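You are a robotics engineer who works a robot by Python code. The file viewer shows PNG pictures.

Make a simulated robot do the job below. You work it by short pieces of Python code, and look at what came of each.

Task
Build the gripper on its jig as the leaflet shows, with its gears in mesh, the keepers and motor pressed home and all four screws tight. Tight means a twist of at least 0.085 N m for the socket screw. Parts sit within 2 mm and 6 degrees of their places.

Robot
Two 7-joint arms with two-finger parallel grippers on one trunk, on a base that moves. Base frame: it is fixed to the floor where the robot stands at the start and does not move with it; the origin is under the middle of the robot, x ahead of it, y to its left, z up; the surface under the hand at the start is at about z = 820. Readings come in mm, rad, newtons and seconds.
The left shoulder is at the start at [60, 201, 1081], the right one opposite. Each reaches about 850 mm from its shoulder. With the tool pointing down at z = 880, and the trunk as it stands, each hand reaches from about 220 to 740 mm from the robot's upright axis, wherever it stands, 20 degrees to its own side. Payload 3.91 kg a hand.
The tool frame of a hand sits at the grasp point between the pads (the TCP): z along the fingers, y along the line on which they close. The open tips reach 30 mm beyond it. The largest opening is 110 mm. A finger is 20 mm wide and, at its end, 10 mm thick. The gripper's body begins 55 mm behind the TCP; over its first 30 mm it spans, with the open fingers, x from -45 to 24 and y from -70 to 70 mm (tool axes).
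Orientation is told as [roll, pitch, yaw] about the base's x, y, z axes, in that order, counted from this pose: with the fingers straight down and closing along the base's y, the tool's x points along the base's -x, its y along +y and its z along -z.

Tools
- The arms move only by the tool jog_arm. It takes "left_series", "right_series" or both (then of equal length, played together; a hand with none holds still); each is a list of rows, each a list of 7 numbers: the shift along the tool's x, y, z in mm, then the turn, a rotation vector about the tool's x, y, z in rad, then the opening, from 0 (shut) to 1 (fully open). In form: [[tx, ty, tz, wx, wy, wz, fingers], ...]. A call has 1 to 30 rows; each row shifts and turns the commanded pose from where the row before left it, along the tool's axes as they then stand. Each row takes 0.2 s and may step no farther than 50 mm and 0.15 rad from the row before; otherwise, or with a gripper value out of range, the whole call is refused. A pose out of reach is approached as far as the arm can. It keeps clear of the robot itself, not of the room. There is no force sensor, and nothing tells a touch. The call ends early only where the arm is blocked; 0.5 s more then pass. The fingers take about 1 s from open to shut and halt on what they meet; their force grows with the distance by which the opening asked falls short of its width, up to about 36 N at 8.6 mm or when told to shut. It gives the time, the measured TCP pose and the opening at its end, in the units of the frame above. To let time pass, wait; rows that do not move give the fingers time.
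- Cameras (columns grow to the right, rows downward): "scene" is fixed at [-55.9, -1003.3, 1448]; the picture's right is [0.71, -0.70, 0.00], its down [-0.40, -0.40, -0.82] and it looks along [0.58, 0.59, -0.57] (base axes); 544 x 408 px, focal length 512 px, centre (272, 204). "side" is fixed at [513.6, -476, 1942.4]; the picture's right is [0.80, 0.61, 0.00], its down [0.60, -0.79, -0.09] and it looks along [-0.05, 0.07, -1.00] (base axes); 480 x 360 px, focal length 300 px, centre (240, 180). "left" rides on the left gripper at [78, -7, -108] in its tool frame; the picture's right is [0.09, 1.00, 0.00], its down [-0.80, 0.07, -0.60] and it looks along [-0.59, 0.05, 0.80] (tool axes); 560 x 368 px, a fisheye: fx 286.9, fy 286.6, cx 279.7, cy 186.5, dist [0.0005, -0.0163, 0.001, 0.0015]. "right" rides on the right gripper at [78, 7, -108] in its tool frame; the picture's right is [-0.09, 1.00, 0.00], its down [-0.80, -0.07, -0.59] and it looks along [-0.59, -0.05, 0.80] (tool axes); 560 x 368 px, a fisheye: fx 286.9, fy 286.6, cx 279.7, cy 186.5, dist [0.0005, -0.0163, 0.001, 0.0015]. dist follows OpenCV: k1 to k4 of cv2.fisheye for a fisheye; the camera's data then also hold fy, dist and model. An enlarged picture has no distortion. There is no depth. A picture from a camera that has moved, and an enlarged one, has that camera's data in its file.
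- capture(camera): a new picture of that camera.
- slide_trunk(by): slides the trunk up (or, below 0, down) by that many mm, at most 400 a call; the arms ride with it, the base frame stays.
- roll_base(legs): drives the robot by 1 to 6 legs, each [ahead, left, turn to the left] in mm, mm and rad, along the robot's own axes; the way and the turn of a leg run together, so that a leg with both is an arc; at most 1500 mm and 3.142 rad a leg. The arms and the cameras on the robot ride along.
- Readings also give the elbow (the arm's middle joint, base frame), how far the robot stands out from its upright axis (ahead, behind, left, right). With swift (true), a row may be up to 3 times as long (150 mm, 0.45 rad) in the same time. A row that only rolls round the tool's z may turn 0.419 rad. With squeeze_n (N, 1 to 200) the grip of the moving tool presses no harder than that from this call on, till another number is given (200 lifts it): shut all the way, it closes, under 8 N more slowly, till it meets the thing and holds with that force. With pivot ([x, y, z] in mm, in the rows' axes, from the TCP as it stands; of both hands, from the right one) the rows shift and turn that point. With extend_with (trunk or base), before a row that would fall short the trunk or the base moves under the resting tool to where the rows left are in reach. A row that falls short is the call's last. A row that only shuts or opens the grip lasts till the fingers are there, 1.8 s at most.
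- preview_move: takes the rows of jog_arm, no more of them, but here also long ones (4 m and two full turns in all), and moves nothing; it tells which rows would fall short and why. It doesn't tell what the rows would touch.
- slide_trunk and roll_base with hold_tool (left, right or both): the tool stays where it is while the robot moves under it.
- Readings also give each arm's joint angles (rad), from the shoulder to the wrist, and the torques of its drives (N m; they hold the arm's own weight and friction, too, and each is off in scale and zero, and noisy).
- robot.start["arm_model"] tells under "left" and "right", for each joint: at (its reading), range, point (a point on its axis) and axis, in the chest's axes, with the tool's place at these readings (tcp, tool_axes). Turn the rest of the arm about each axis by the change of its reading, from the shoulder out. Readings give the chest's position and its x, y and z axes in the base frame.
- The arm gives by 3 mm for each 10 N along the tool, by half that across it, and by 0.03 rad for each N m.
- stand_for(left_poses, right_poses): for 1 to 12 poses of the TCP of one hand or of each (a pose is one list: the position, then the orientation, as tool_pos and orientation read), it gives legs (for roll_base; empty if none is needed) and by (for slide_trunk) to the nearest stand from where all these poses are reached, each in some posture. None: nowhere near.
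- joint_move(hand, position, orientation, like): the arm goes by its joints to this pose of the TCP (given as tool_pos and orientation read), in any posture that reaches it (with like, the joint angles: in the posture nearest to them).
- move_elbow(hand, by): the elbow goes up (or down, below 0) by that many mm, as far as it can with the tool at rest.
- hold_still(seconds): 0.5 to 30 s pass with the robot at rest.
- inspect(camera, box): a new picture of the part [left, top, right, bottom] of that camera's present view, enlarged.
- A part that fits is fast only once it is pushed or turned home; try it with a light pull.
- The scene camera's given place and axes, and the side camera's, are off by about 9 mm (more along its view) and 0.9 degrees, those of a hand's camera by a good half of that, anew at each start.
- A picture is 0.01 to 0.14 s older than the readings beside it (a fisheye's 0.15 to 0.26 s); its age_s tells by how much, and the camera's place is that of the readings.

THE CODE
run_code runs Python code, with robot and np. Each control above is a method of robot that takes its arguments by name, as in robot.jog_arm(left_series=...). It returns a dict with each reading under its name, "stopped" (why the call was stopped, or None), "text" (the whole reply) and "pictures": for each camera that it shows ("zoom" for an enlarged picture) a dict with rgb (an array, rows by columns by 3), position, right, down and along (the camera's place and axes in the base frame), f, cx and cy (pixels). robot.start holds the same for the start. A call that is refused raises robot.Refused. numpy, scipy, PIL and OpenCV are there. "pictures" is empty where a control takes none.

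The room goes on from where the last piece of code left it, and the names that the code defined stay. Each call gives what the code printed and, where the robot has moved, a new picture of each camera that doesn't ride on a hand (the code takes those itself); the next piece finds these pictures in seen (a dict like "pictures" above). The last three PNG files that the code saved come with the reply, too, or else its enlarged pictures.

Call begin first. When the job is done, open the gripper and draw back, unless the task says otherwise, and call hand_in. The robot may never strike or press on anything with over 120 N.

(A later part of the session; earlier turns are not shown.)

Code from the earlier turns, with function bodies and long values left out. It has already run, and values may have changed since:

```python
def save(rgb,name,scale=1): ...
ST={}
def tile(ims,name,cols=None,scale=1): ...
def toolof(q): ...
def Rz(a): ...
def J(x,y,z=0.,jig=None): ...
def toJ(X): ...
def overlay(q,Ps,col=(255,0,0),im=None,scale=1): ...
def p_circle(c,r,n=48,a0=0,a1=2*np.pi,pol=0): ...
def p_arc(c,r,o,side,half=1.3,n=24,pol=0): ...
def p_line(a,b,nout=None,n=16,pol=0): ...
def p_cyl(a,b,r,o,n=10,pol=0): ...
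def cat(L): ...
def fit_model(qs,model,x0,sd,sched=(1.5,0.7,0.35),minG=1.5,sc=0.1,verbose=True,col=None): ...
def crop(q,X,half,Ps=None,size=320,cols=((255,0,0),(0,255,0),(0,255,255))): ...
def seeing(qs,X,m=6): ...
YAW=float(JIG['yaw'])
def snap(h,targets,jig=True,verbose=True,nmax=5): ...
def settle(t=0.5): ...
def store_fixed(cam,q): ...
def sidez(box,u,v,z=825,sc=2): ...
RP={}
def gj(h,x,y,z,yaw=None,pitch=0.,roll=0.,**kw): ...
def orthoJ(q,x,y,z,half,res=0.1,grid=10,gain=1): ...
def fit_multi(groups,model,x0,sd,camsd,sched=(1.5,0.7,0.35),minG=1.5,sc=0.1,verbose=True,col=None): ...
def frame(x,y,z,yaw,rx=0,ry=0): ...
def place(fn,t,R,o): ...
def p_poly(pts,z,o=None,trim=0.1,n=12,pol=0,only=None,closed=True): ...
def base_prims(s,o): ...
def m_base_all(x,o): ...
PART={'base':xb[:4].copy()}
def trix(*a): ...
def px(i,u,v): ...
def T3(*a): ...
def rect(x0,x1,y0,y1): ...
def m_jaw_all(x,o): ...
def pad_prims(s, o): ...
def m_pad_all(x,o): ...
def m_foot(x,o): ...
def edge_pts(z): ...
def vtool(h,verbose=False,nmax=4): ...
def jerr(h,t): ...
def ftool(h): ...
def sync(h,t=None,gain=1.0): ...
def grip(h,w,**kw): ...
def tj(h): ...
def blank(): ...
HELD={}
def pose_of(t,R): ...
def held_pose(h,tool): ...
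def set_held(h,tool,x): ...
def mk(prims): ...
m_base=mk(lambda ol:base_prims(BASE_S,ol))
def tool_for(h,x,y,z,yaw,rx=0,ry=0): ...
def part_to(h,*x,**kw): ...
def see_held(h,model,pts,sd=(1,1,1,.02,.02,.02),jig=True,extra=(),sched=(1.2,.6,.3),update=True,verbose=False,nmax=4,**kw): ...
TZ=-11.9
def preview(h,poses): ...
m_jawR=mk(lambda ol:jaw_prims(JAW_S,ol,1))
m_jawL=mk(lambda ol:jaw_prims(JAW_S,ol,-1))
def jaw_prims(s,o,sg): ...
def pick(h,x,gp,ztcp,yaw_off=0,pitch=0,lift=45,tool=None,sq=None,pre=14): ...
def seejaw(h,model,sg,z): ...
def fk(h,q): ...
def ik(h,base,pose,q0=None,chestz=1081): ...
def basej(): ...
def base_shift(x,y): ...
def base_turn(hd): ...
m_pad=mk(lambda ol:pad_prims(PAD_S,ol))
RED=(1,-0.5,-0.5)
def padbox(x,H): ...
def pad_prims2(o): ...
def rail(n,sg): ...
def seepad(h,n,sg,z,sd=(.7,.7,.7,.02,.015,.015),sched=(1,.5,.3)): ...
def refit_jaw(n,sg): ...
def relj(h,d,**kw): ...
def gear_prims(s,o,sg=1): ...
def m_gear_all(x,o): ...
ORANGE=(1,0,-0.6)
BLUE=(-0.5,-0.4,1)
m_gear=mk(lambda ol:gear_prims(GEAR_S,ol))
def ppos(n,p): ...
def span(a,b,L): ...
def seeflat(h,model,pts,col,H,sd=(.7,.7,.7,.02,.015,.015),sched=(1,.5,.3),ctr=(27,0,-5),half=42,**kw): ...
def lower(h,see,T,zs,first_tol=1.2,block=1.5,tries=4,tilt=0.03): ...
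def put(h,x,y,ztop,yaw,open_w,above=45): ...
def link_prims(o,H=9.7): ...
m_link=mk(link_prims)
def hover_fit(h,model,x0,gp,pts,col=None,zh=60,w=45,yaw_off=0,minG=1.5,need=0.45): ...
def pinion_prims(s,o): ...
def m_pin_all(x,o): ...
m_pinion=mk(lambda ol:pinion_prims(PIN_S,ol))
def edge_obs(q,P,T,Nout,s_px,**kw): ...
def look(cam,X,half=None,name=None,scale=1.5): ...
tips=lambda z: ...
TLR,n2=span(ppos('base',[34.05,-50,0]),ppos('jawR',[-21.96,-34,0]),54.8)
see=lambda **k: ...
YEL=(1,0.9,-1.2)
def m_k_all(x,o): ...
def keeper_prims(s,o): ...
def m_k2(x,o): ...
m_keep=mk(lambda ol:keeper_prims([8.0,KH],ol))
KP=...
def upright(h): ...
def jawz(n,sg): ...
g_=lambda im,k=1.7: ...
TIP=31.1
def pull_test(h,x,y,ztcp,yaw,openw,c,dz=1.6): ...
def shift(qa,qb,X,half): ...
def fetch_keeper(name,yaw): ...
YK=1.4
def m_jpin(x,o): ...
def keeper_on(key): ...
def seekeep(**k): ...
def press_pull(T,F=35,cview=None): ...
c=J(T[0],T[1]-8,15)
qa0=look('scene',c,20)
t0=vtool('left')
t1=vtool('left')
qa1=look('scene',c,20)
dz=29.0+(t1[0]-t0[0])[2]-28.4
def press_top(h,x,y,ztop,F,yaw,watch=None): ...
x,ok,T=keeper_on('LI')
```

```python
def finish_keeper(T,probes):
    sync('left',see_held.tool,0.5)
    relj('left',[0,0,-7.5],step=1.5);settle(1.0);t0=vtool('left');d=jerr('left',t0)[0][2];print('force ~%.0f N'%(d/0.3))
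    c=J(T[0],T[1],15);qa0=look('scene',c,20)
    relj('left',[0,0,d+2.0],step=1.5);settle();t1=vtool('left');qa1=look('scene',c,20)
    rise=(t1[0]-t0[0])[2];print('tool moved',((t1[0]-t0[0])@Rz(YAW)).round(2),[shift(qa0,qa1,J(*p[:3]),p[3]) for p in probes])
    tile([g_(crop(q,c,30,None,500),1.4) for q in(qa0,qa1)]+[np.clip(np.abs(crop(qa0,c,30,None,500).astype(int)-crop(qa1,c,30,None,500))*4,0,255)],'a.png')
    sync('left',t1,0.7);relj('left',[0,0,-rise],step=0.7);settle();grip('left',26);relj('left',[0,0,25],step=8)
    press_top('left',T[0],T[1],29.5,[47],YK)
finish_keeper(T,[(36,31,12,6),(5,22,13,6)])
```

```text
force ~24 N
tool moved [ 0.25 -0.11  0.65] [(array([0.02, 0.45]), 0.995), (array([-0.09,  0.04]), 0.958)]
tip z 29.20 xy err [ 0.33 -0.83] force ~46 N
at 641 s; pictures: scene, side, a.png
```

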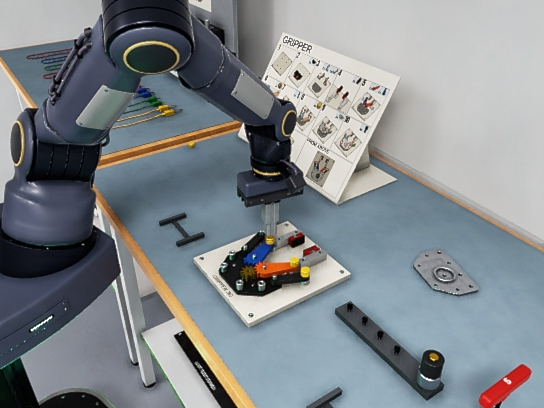

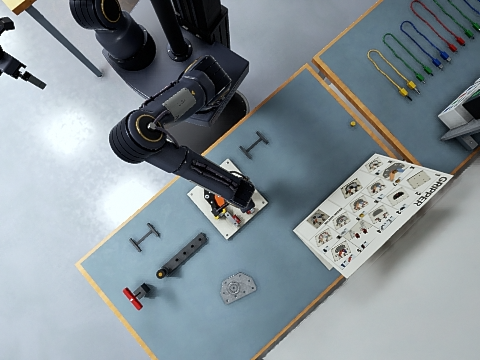

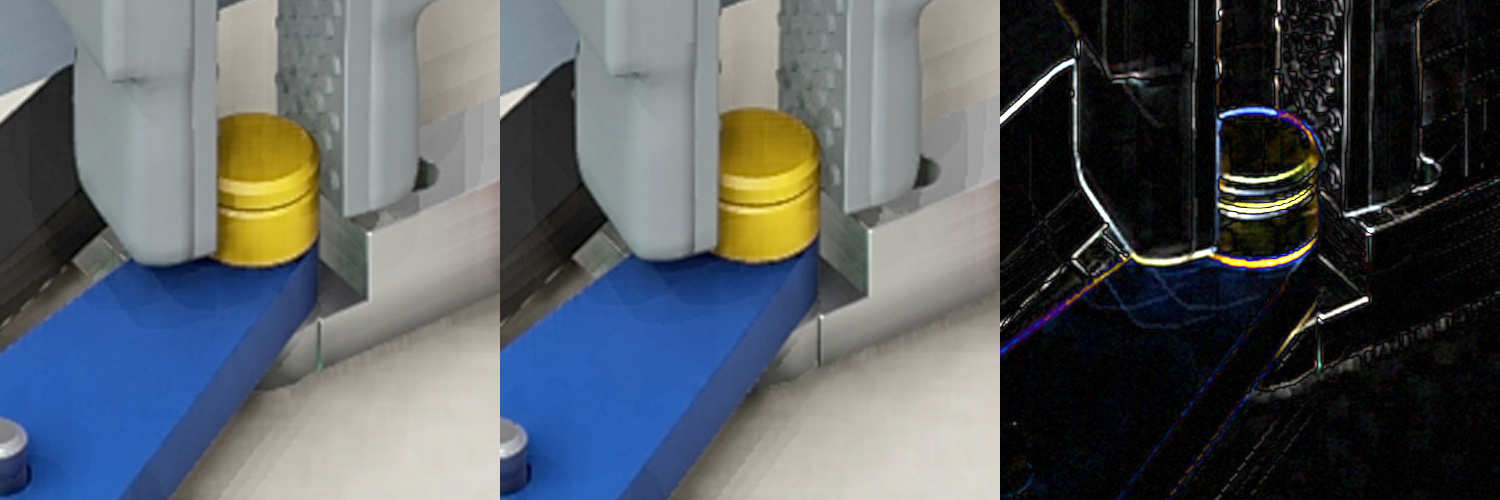

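```python
def pull_test(h,x,y,ztcp,yaw,openw,c,probes,want=1.4,half=30):
    gj(h,x,y,ztcp+22,yaw,g=openw/110);settle(1.0);sync(h,vtool(h),0.7);gj(h,x,y,ztcp,yaw,step=5);settle();sync(h,vtool(h),0.6)
    grip(h,0,squeeze_n=12);t0=vtool(h);qa0=look('scene',c,20);rise=0
    for i in range(3):
        relj(h,[0,0,max(0.8,want+0.3-rise)],step=0.6);settle();t1=vtool(h);rise=(t1[0]-t0[0])[2]
        if rise>want-0.3:break
    qa1=look('scene',c,20)
    print('tool moved',((t1[0]-t0[0])@Rz(YAW)).round(2),[shift(qa0,qa1,J(*p[:3]),p[3]) for p in probes])
    tile([g_(crop(q,c,half,None,400),1.4) for q in(qa0,qa1)]+[np.clip(np.abs(crop(qa0,c,half,None,400).astype(int)-crop(qa1,c,half,None,400))*4,0,255)],'c.png')
    sync(h,t1,0.7);relj(h,[0,0,-rise-0.3],step=0.7);settle();grip(h,openw,squeeze_n=200);relj(h,[0,0,25],step=8)
pull_test('left',25.4,39.6,22+TIP,YK,26,J(25.4,39.6,15),[(36,31,12,6),(50,31,9,6)])
gj('left',25,100,120,0.9,g=36/110)
fetch_keeper('k2',0.9)
gj('left',50,250,115,1.2)
x,ok,T=keeper_on('LO')
```

```text
tool moved [ 0.05 -0.48  1.45] [(array([0.32, 0.96]), 0.982), (array([0.36, 0.13]), 0.971)]
fit [101.115 537.751  -1.393   0.9    -0.      0.   ] sd [0.024 0.023 0.02  0.06  0.    0.   ] | n,inl: [(88, 0.61)]
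at grasp [-1.03 -0.45  0.88]
width 14.5 14.5
part [ 98.95 537.45  72.87] yaw 0.8997 tilt [-0.005 -0.008] | slip [-1.38 -0.67  0.43] inl 0.67 | tool-cmd [-2.01  0.02 -0.29]
[ 0.449  0.081 24.236]
loc left shift [ 0.04  -0.57  -0.355] rot [ 0.053 -0.398 -0.526] sides [71 82 80  0] screws 2 med 0.015 inl 0.96
fit [25.344 72.689 25.6  ] sd [0.028 0.053 0.02 ] | n,inl: [(38, 0.53)]
part [26.15 72.84 43.64] yaw 1.3979 tilt [-0.002  0.003] | slip [-0.09  0.59  0.77] inl 0.68 | tool-cmd [ 0.92 -0.41  0.86]
part [25.79 71.55 40.03] yaw 1.4027 tilt [ 0.002 -0.004] | slip [ 0.04 -0.1   0.18] inl 0.70 | tool-cmd [ 0.34 -1.08  1.55]
part [24.33 72.62 38.87] yaw 1.4026 tilt [ 0.001 -0.003] | slip [-0.04  0.03 -0.05] inl 0.73 | tool-cmd [-1.08 -0.14  0.61]
part [25.38 72.54 38.37] yaw 1.4024 tilt [ 0.002 -0.002] | slip [ 0.02 -0.01  0.02] inl 0.67 | tool-cmd [-0.03 -0.18  0.05]
part [24.51 71.98 32.93] yaw 1.4023 tilt [ 0.001 -0.002] | slip [ 0.08  0.03 -0.05] inl 0.81 | tool-cmd [-0.97 -0.77 -0.02]
part [25.33 72.72 29.46] yaw 1.4027 tilt [-0.    -0.001] | slip [-0.01  0.03 -0.08] inl 0.78 | tool-cmd [-0.07 -0.02  1.24]
[-0.118  0.193 23.441]
at 677 s; pictures: scene, side, c.png, b.png, a.png
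```

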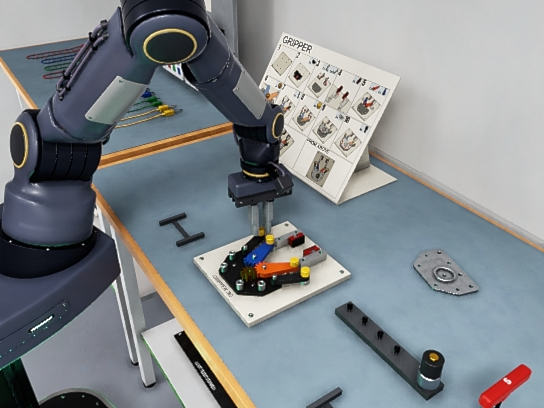

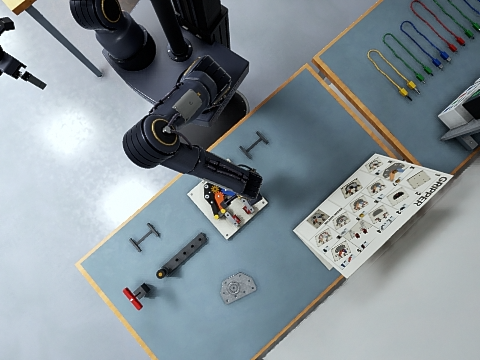

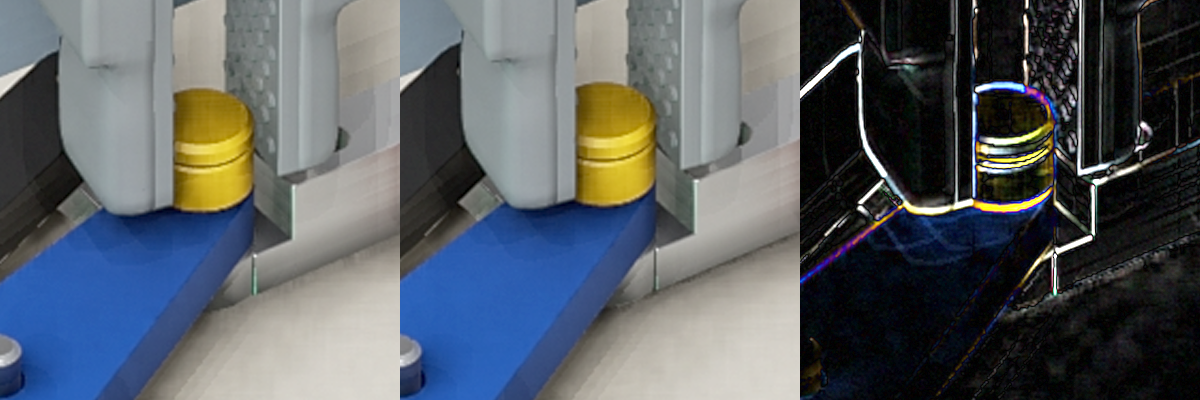

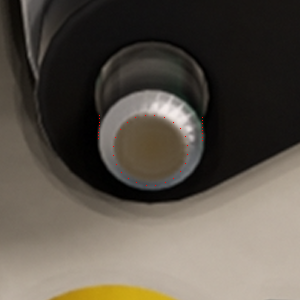

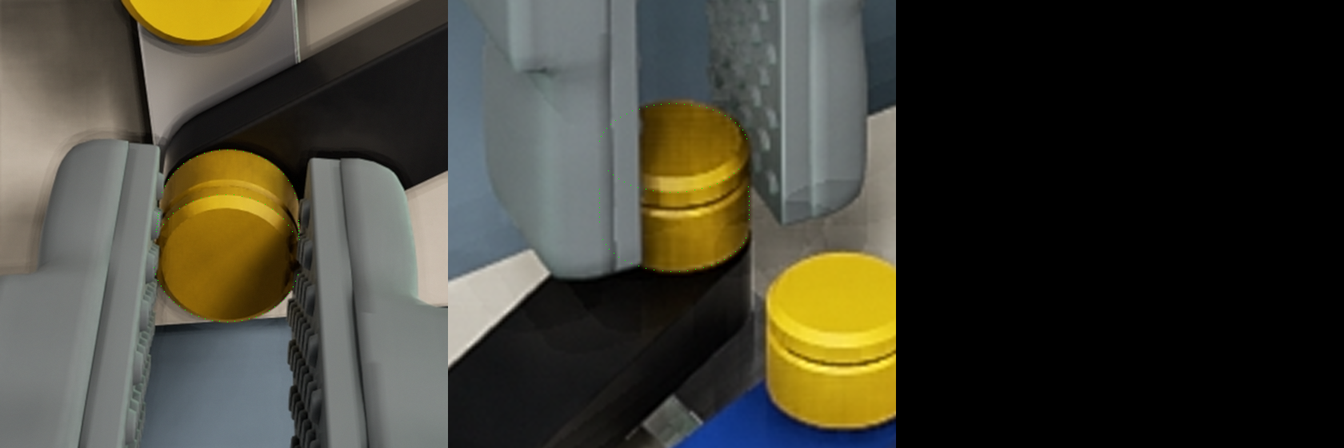

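```python
sync('left',see_held.tool,0.5);relj('left',[0,0,-6.5],step=1.5);settle(0.5);d=jerr('left',vtool('left'))[0][2];relj('left',[0,0,d],step=1.5);grip('left',26);relj('left',[0,0,25],step=8)
press_top('left',25.3,72.3,29.5,[47],YK)
pull_test('left',25.3,72.3,22+TIP,YK,26,J(25.3,65,15),[(25.3,39.6,25,9),(8,58,14,6)])
def survey():
    gj('left',20,0,120,0,g=90/110);settle()
    qs=snap('left',[J(-45,-10,18),J(-30,-48,20),J(-30,45,20),J(25,-55,25),J(25,55,25),J(72,30,18),J(72,-30,18)]);sync('left',toolof(qs[0]))
    sc=[look('scene',J(*p),45) for p in[(-55,-20,15),(-40,30,15),(10,-55,15),(10,55,15),(65,-30,15),(65,30,15)]]
    survey.q=qs+sc;return qs,sc
qs,sc=survey();al=qs+sc
PART['linkR']=np.r_[TLR[:2],17.9,TLR[2],0,0]
for n,m,col,mg in[('base',m_base,None,1),('jawL',m_jawL,None,1.5),('jawR',m_jawR,None,1.5),('padL',m_pad,RED,1.5),('padR',m_pad,RED,1.5),('blue',m_gear,BLUE,1.5),('orange',m_gear,ORANGE,1.5),('linkL',m_link,None,.8),('linkR',m_link,None,.8),('pinion',m_pinion,None,1.5)]:
    PART[n]=fit_model(al,m,PART[n],[1,1,1,.02,.01,.01],sched=(.9,.5,.3),col=col,minG=mg,verbose=False);print(n,PART[n],'inl %.2f'%np.mean(np.abs(np.concatenate(fit_model.e))<0.12))
for k in KP:
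    PART['k'+k]=fit_model(al,m_keep,[KP[k][0],KP[k][1],28.5,0,0,0],[1,1,1,1e-4,.01,.01],sched=(.9,.5,.3),col=YEL,verbose=False);print(k,PART['k'+k])
look('scene',J(0,0,15),95,'a.png',2)
```

```text
tip z 29.32 xy err [-0.23 -0.04] force ~46 N
tool moved [-0.21 -0.79  1.48] [(array([ 0.14, -0.12]), 0.987), (array([-0.06,  0.82]), 0.973)]
loc left shift [-0.27   0.253 -1.023] rot [-0.566  0.897 -1.064] sides [144   0 106  76] screws 0 med 0.029 inl 0.93
base [-58.67   -0.224   8.056   0.      0.002   0.   ] inl 0.71
jawL [47.126 37.735 18.005  0.002 -0.009 -0.002] inl 0.49
jawR [ 47.096 -38.345  18.05    0.002  -0.009   0.001] inl 0.52
padL [77.316 25.481 20.281  3.147 -0.002 -0.003] inl 1.00
padR [ 76.731 -25.707  19.967   0.006   0.02   -0.   ] inl 0.96
blue [-24.893  16.981  18.148   0.423  -0.002   0.008] inl 0.66
orange [-24.765 -18.105  17.881  -0.415  -0.002   0.009] inl 0.71
linkL [-24.776  49.367  17.987   0.416  -0.01   -0.014] inl 0.32
linkR [-24.65  -50.461  17.698  -0.414  -0.016   0.008] inl 0.40
pinion [-54.042 -10.865  19.974   0.091   0.006  -0.002] inl 0.75
RO [ 25.174 -72.499  29.364   0.      0.006   0.002]
RI [ 25.176 -39.932  29.41   -0.     -0.002  -0.002]
LI [25.172 39.183 29.485  0.     0.001  0.006]
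LO [25.049 71.699 29.595 -0.    -0.001  0.006]
at 706 s; pictures: scene, side, c.png, a.png
```

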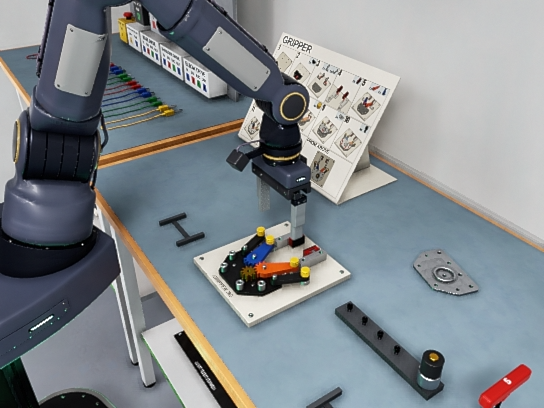

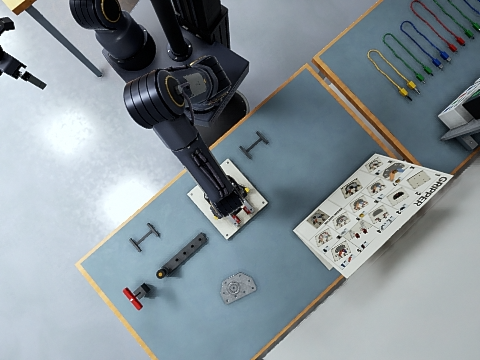

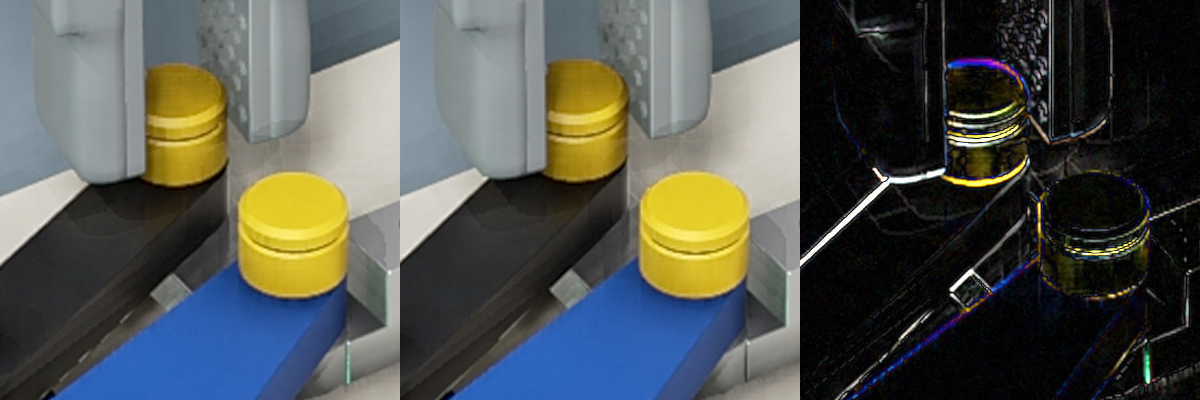

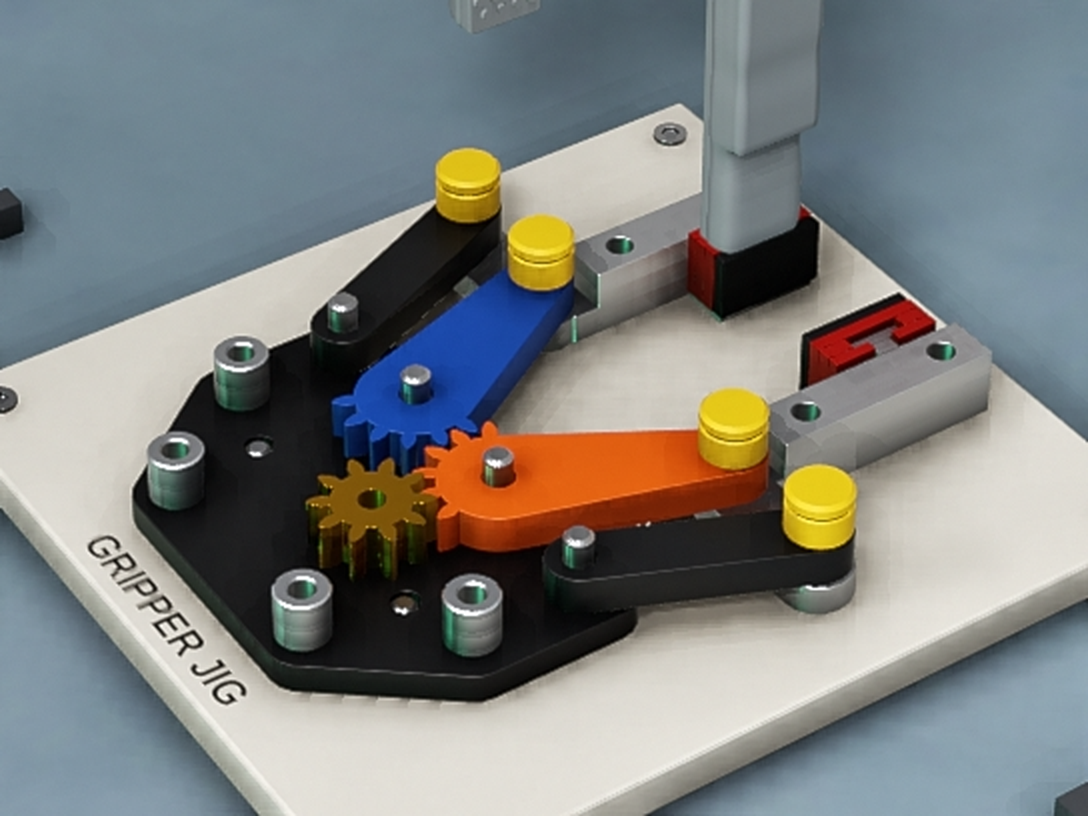

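```python
gj('left',60,100,140,0);print(base_shift(-500,-40));sync('left')
c=toJ(RP['cover']);VC=[]
for pose in[(235,-170,110,0,0.15),(250,-170,75,-1.4,0),(250,-190,75,1.2,0)]:
    gj('left',*pose,g=1);settle();sync('left')
    VC.append(snap('left',[(J(262,-183,-7),70),J(255,-215,-7),J(270,-150,-7)],jig=False))
qsn=look('scene',J(262,-183,-7),70)
save(orthoJ(VC[0][0],262,-183,-7,72,0.144),'a.png');save(qsn['rgb'],'b.png',1.5)
```

```text
[-493.929  -43.896   -1.306]
at 719 s; pictures: scene, side, a.png, b.png
```

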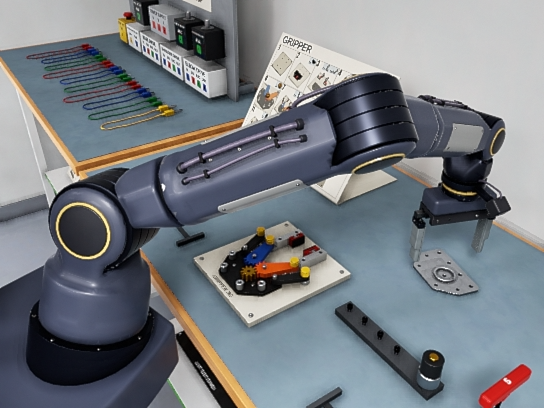

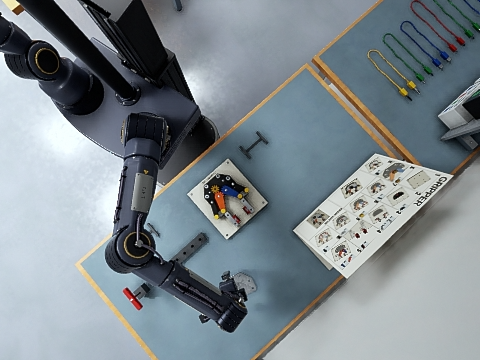

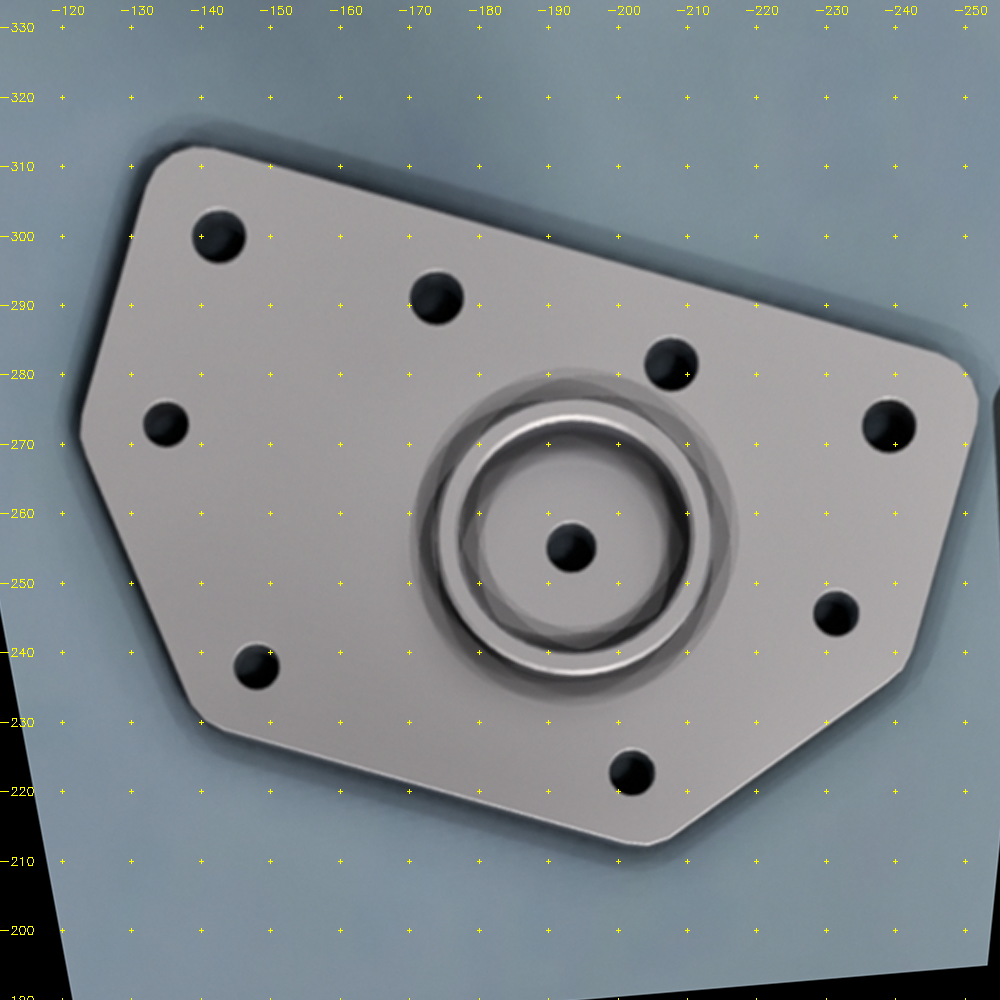

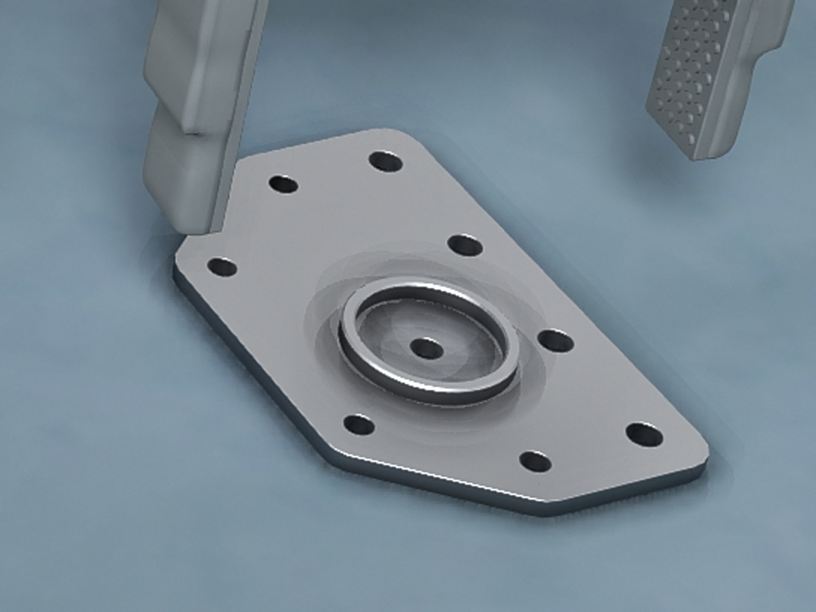

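```python
def cover_prims(s,o):
    r1,r2,r3,ro,ri,hr,th=s
    L=[p_circle([34.03,y,0],r1,24,pol=1) for y in(17.5,-17.5,50,-50)]
    L+=[p_circle([x,y,0],r2,24,pol=1) for x,y in[(6.03,50),(6.03,-50),(-24,28),(-24,-28)]]
    L+=[p_circle([4.77,-10.82,0],r3,24,pol=1),p_arc([4.77,-10.82,hr],ro,o,'far',1.2,24,0),p_arc([4.77,-10.82,hr],ri,o,'near',1.2,24,0),p_arc([4.77,-10.82,0],ri-0.1,o,'far',0.9,16,0)]
    for a,b in[((45.85,-52),(45.85,52)),((38,61.85),(6,61.85)),((-33.85,26),(-33.85,-26)),((6,-61.85),(38,-61.85))]:
        l=p_line(np.r_[a,0],np.r_[b,0],None,14,-1)
        if l[2][0]@(l[0][0]-o)<0: l=(l[0]-[0,0,th],l[1],l[2],np.full(14,1))
        L.append(l)
    return cat(L)
def m_cov_all(x,o): return place(lambda ol:cover_prims(x[4:],ol),*frame(*x[:4]),o)
xc=fit_multi([v[1:] for v in VC]+[[qsn]],m_cov_all,[253.5,-181.5,-7,np.radians(-15.8),3.86,3.3,3.5,19.3,16.3,4,4.8],[2,2,2,.03,.3,.3,.3,1,1,2,1],[.7,.7,.7,.5],sched=(2,1.2,.6,.3))
tile([crop(q,J(258,-183,-7),68,m_cov_all(xc,q['o'])[0],700) for q in(qsn,)]+[overlay(VC[2][1],m_cov_all(xc,VC[2][1]['o'])[0])],'a.png')
```

```text
fit [ 252.941 -182.434   -6.315   -0.276    3.876    3.282    3.583   19.05    16.829    5.057    5.133] 
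 sd [0.333 0.319 0.332 0.    0.012 0.013 0.024 0.044 0.032 0.073 0.09 ] 
 cams [-0.44, -0.92, -0.14, -0.78, 0.05, 0.28, -0.01, -0.44, -0.5, 0.68, 0.72, 0.14] n,inl: [(356, 0.88), (304, 0.97), (280, 0.85), (336, 0.71)]
at 719 s; pictures: a.png
```

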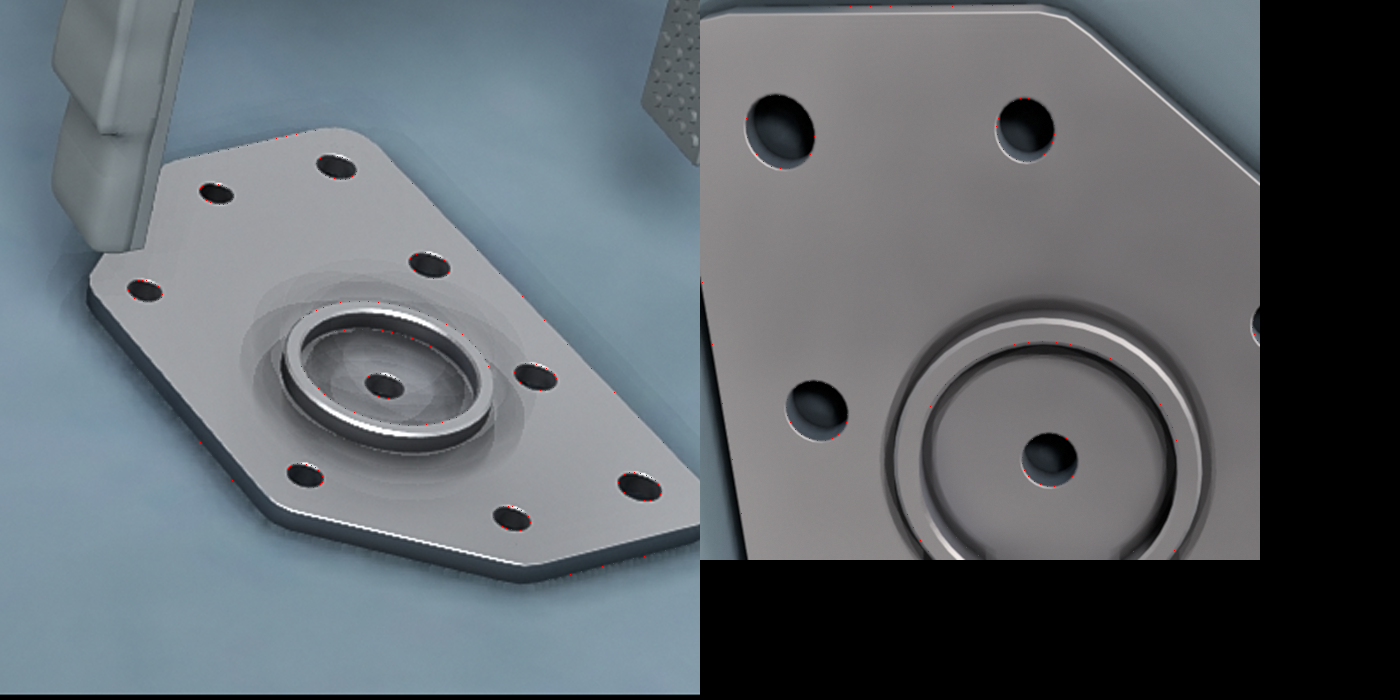

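```python
COV_S=xc[4:].copy();COV_S[-1]=5.0;m_cover=mk(lambda ol:cover_prims(COV_S,ol))
CP=[(20,-42,0),(-10,-25,0),(15,22,0)]
x,tl=hover_fit('left',m_cover,np.r_[xc[:2],-6.8,xc[3],0,0],(6,0),CP,w=100,yaw_off=np.pi/2)
pick('left',x,(6,0),TZ+30.8,yaw_off=np.pi/2,tool=tl,lift=25)
x=see_held('left',m_cover,CP,sd=(1.5,1.5,1,.03,.02,.02),jig=False,sched=(2,1,.5,.3));print(HELD['left'])
t,R=frame(*x);look('scene',t,60,'a.png',1.3)
```

```text
fit [ 252.596 -181.143   -6.745   -0.276    0.      -0.   ] sd [0.011 0.014 0.019 0.    0.    0.   ] | n,inl: [(105, 0.55), (127, 0.56), (139, 0.78)]
at grasp [0.36 1.22 0.37]
width 79.5 79.5
part [ 252.56 -181.71   18.43] yaw -0.2754 tilt [-0.002  0.006] | slip [-0.04  0.31  1.12] inl 0.70 | tool-cmd [ 0.46  0.25 -0.6 ]
(array([ 0.974,  6.194, 24.88 ]), array([[ 0.001, -1.   , -0.007],
       [-1.   , -0.001, -0.003],
       [ 0.003,  0.007, -1.   ]]))
at 727 s; pictures: scene, side, a.png
```

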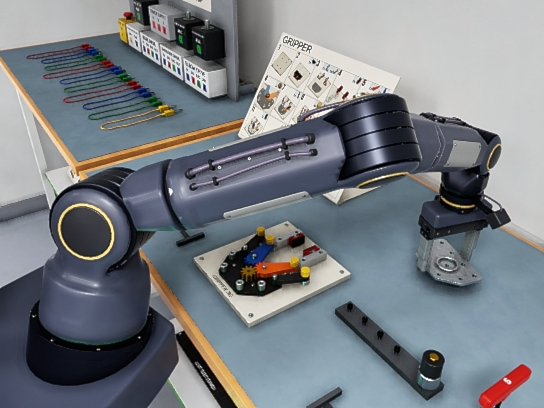

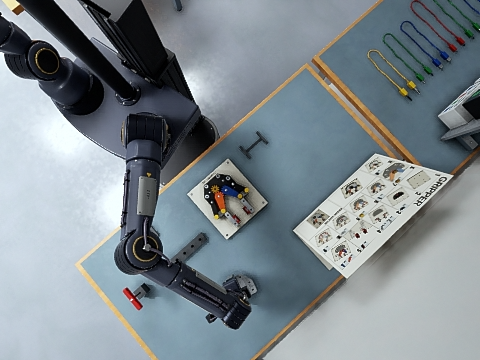

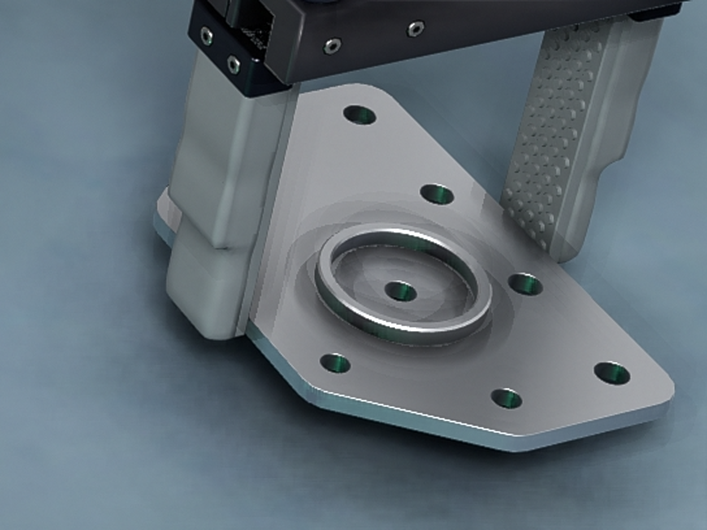

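```python
TC=np.r_[PART['base'][:2],PART['base'][3]]
p,R=tool_for('left',TC[0],TC[1],25.5,TC[2]);g=toJ(p);pv=preview('left',[(200,-150,100,1.3),(g[0],g[1],95,1.57),(g[0],g[1],g[2],1.57)]);print(pv);assert pv.startswith('every')
relj('left',[0,0,55],step=20);part_to('left',TC[0],TC[1],70,TC[2],step=30);sync('left');part_to('left',TC[0],TC[1],37,TC[2],step=15);settle()
see=lambda **k:seeflat('left',m_cover,CP,None,5,sd=(.7,.7,.7,.02,.015,.015),ctr=(6,0,0),half=62,**k)
x=see(sched=(1.2,.6,.3));print(HELD['left'],ST['left_joint angles'])
```

```text
every row is in reach
part [-57.68   0.36  34.38] yaw 0.0040 tilt [ 0.008 -0.003] | slip [ 0.29  0.39 -1.01] inl 0.46 | tool-cmd [ 0.65  0.25 -1.6 ]
(array([ 0.592,  5.906, 25.892]), array([[ 0.002, -1.   ,  0.002],
       [-1.   , -0.002, -0.001],
       [ 0.001, -0.002, -1.   ]])) [0.192, 0.353, -1.506, 2.403, 0.869, 0.494, 0.522]
at 733 s; pictures: scene, side, a.png
```

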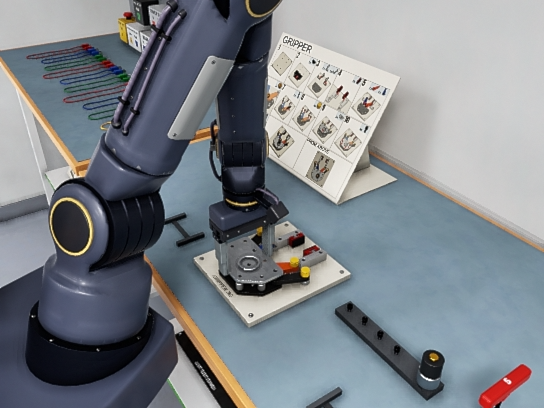

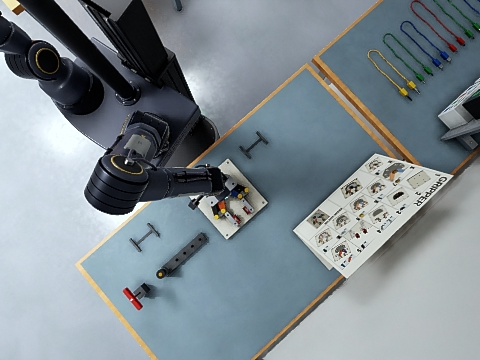

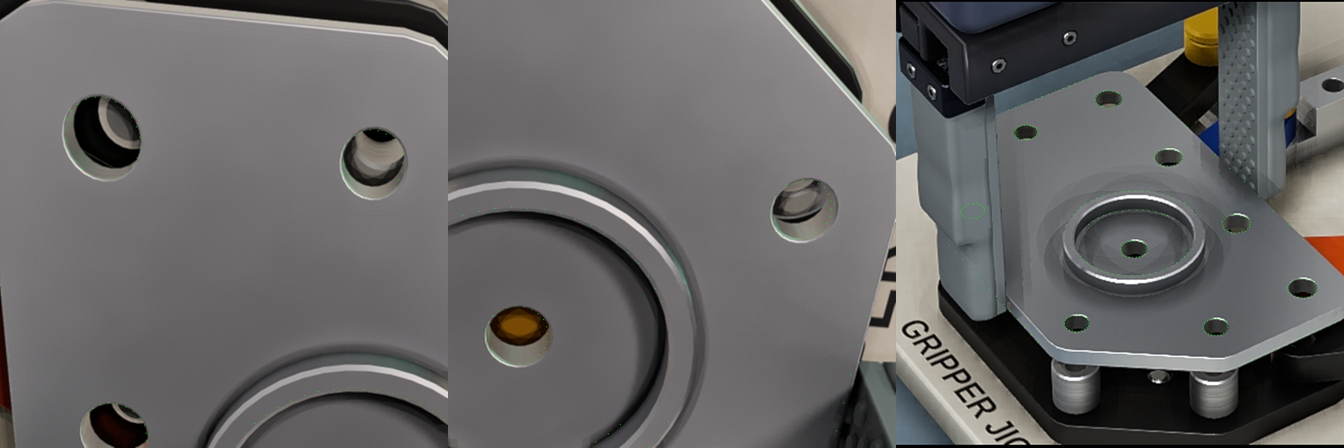

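```python
x=see();x,ok=lower('left',see,TC,[32.6,27.5,24.8],first_tol=0.8,block=1.4,tilt=0.025)
```

```text
part [-57.63   0.49  34.31] yaw 0.0032 tilt [ 0.008 -0.002] | slip [ 0.06  0.13 -0.07] inl 0.46 | tool-cmd [ 0.65  0.24 -1.6 ]
part [-58.11  -0.25  32.56] yaw 0.0038 tilt [ 0.007 -0.004] | slip [-0.11 -0.22  0.28] inl 0.50 | tool-cmd [ 0.59 -0.02 -0.3 ]
part [-58.12   0.01  26.75] yaw -0.0024 tilt [0.002 0.004] | slip [-0.02  0.16 -0.27] inl 0.53 | tool-cmd [ 0.69  0.01 -0.5 ]
part [-58.47   0.13  25.61] yaw -0.0053 tilt [0.005 0.003] | slip [0.18 0.04 0.08] inl 0.52 | tool-cmd [0.03 0.23 0.73]
at 737 s; pictures: scene, side, a.png
```

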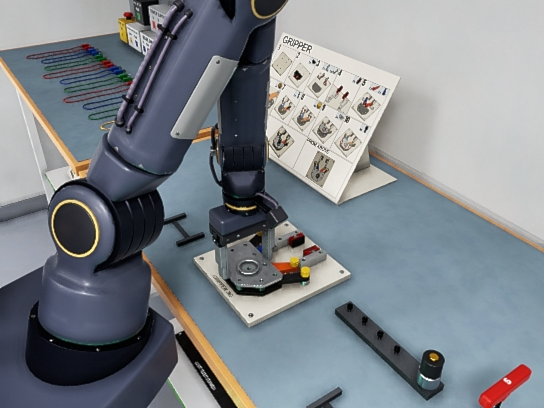

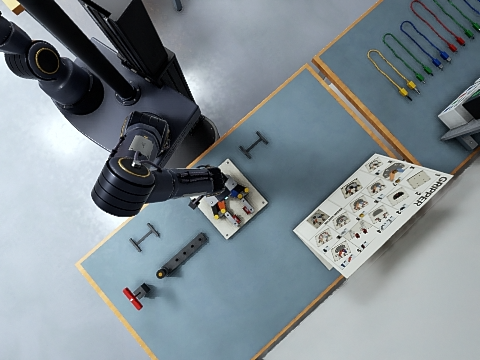

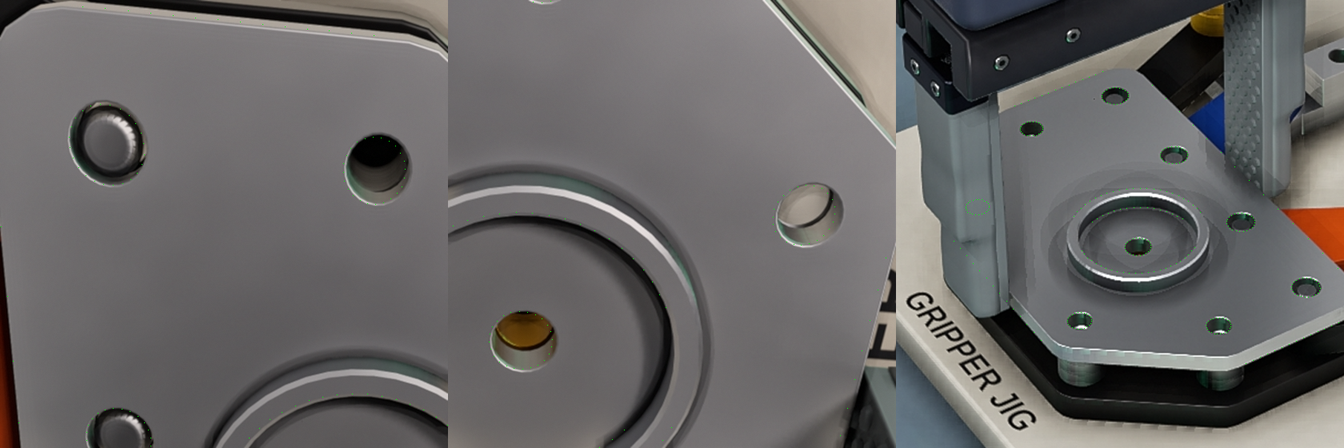

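```python
relj('left',[0,0,0.6]);grip('left',92);relj('left',[0,0,45],step=15);gj('left',10,0,110,0);settle()
qs=snap('left',[J(-55,-48,25),J(-75,-25,25),J(-75,25,25),J(-50,48,25),J(-40,-10,25)]);sync('left',toolof(qs[0]));qsn=look('scene',J(-53,0,25),62)
PART['cover']=fit_model(qs+[qsn],m_cover,[TC[0],TC[1],25.5,0,0,0],[1,1,1,.02,.01,.01],sched=(.9,.5,.3))
HOLES={'RF':(6.03,-50),'RB':(-24,-28),'LB':(-24,28),'LF':(6.03,50)}
ims=[]
for k,p in HOLES.items():
    X=J(*ppos('cover',[*p,0]));q=seeing(qs,X,6)
    if q: ims.append(g_(crop(q[0],X,6,None,300),1.6))
tile(ims,'a.png')
```

```text
loc left shift [ 0.038  0.167 -0.173] rot [-0.077  0.098 -0.719] sides [ 62   0 101  54] screws 1 med 0.017 inl 1.00
fit [-58.715  -0.69   26.049  -0.002   0.003  -0.003] sd [0.009 0.011 0.02  0.    0.    0.001] | n,inl: [(135, 0.65), (77, 0.61), (142, 0.61), (287, 0.57)]
at 743 s; pictures: scene, side, a.png
```

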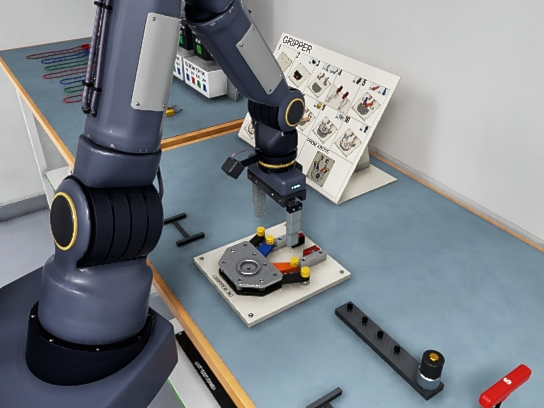

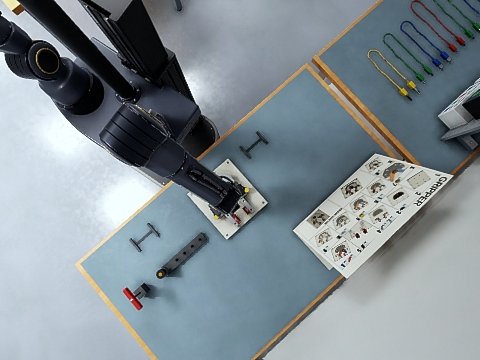

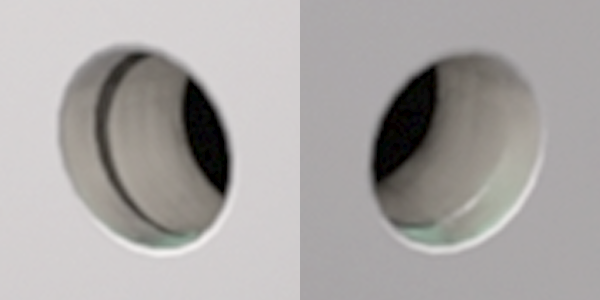

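```python
gj('left',60,-120,140,0);gj('left',105,-200,85,0,g=80/110);settle();sync('left')
VS=[snap('left',[J(45,-187,15),J(45,-250,15)])]
gj('left',40,-190,80,0,g=80/110);settle()
VS.append(snap('left',[J(45,-187,15),J(45,-250,15)]))
q1=look('scene',J(45,-187,10),30);q2=look('scene',J(45,-344,20),45);q3=look('scene',J(45,-430,70),80)
tile([g_(VS[0][0]['rgb'],2),g_(VS[1][0]['rgb'],2)],'a.png')
tile([g_(q1['rgb'],2),g_(q2['rgb'],1.3),q3['rgb']],'b.png',3,0.9)
```

```text
loc left shift [ 0.299 -0.068 -0.562] rot [-0.606 -0.03  -1.233] sides [150   0  38   0] screws 1 med 0.028 inl 0.98
loc left shift [-0.79   0.087 -0.781] rot [ 0.477 -0.086 -0.244] sides [120   0  56   0] screws 0 med 0.051 inl 0.82
at 748 s; pictures: scene, side, a.png, b.png
```

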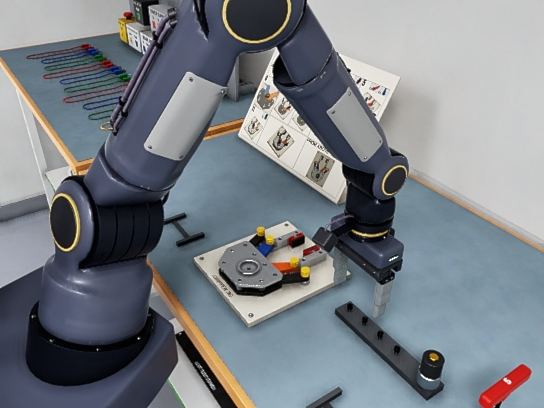

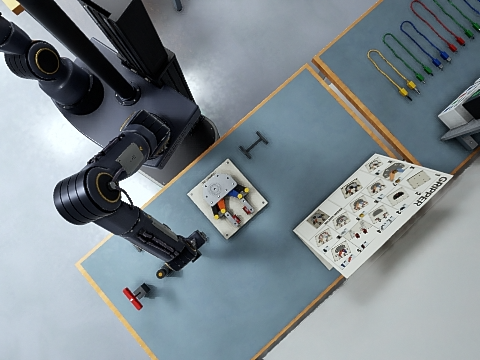

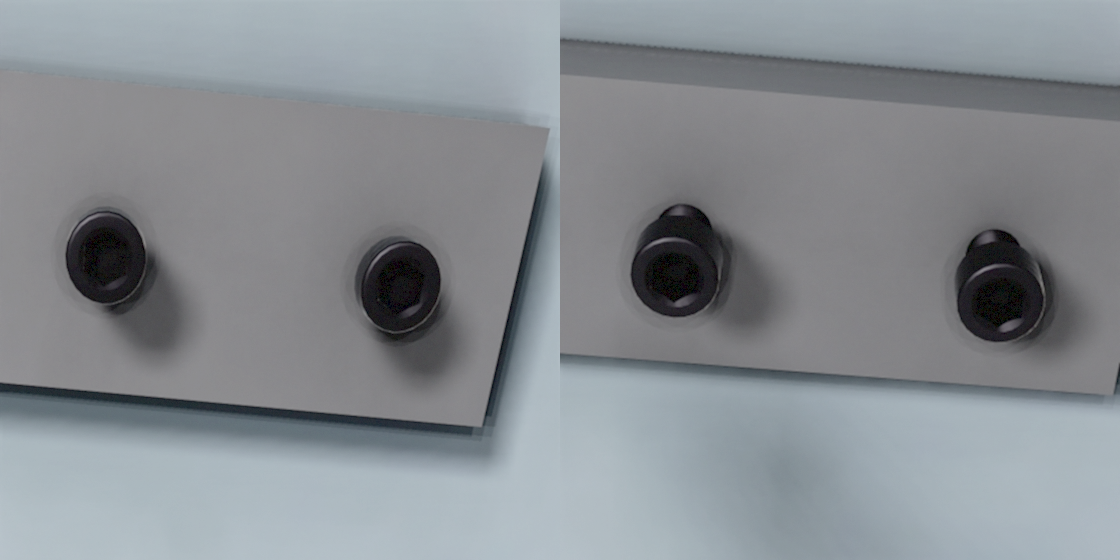

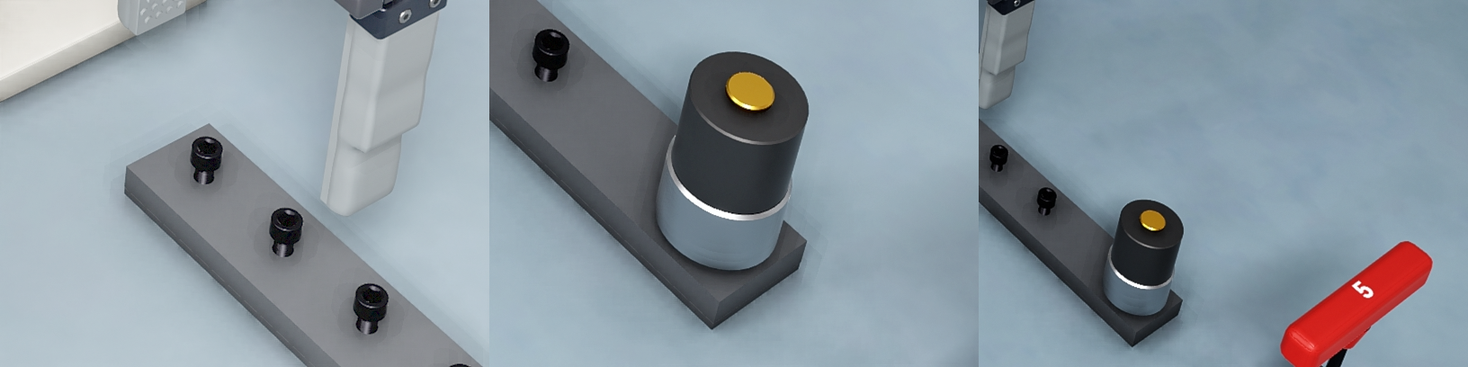

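```python
def screw_prims(s,o,shank=True):
    r,hh,rs,ch=s[:4]
    L=[p_cyl([0,0,-hh+0.7],[0,0,-ch-0.3],r,o,8,1),p_arc([0,0,-ch],r-0.05,o,'far',1.45,24,1)]
    d=-o[:2]/np.linalg.norm(o[:2]);a=np.arctan2(d[1],d[0])+np.pi
    L+=[p_circle([0,0,-hh+0.2],r-0.1,6,a+sg*0.8,a+sg*1.4,1) for sg in(1,-1)]
    return cat(L)
def m_s_all(x,o):
    L=[]
    for k in range(2):
        L.append(place(lambda ol:screw_prims(x[5:9],ol),*frame(x[2*k],x[2*k+1],x[4],0),o))
    return cat(L)
xs=fit_model([VS[0][0],VS[1][0],q1],m_s_all,[45,-170,45,-205,13,5,6.5,3,0.5],[3,3,3,3,4,.3,1.5,.1,.1],sched=(3,2,1,.5,.3))
tile([g_(crop(q,J(xs[0],xs[1],xs[4]-5),12,m_s_all(xs,q['o'])[0],480),2.2) for q in(VS[0][0],VS[1][0],q1)],'a.png')
def m_rack(x,o): return cat([p_line(J(x[0],-300,x[2]),J(x[0],-160,x[2]),Rz(YAW)@[1,0,0],40),p_line(J(x[1],-300,x[2]),J(x[1],-160,x[2]),Rz(YAW)@[-1,0,0],40)])
xr=fit_model(VS[0]+VS[1]+[q1],m_rack,[63,27,0],[3,3,3],sched=(3,1.5,.7,.3))
```

```text
fit [  45.851 -169.619   45.756 -205.808   12.116    4.761    6.757    3.       0.499] sd [0.025 0.02  0.026 0.016 0.108 0.012 0.124 0.1   0.1  ] | n,inl: [(79, 0.22), (102, 0.79), (104, 0.93)]
fit [62.156 28.023 -0.072] sd [0.018 0.018 0.037] | n,inl: [(34, 0.62), (42, 0.9), (34, 0.0), (33, 0.0), (57, 0.89)]
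at 748 s; pictures: a.png
```

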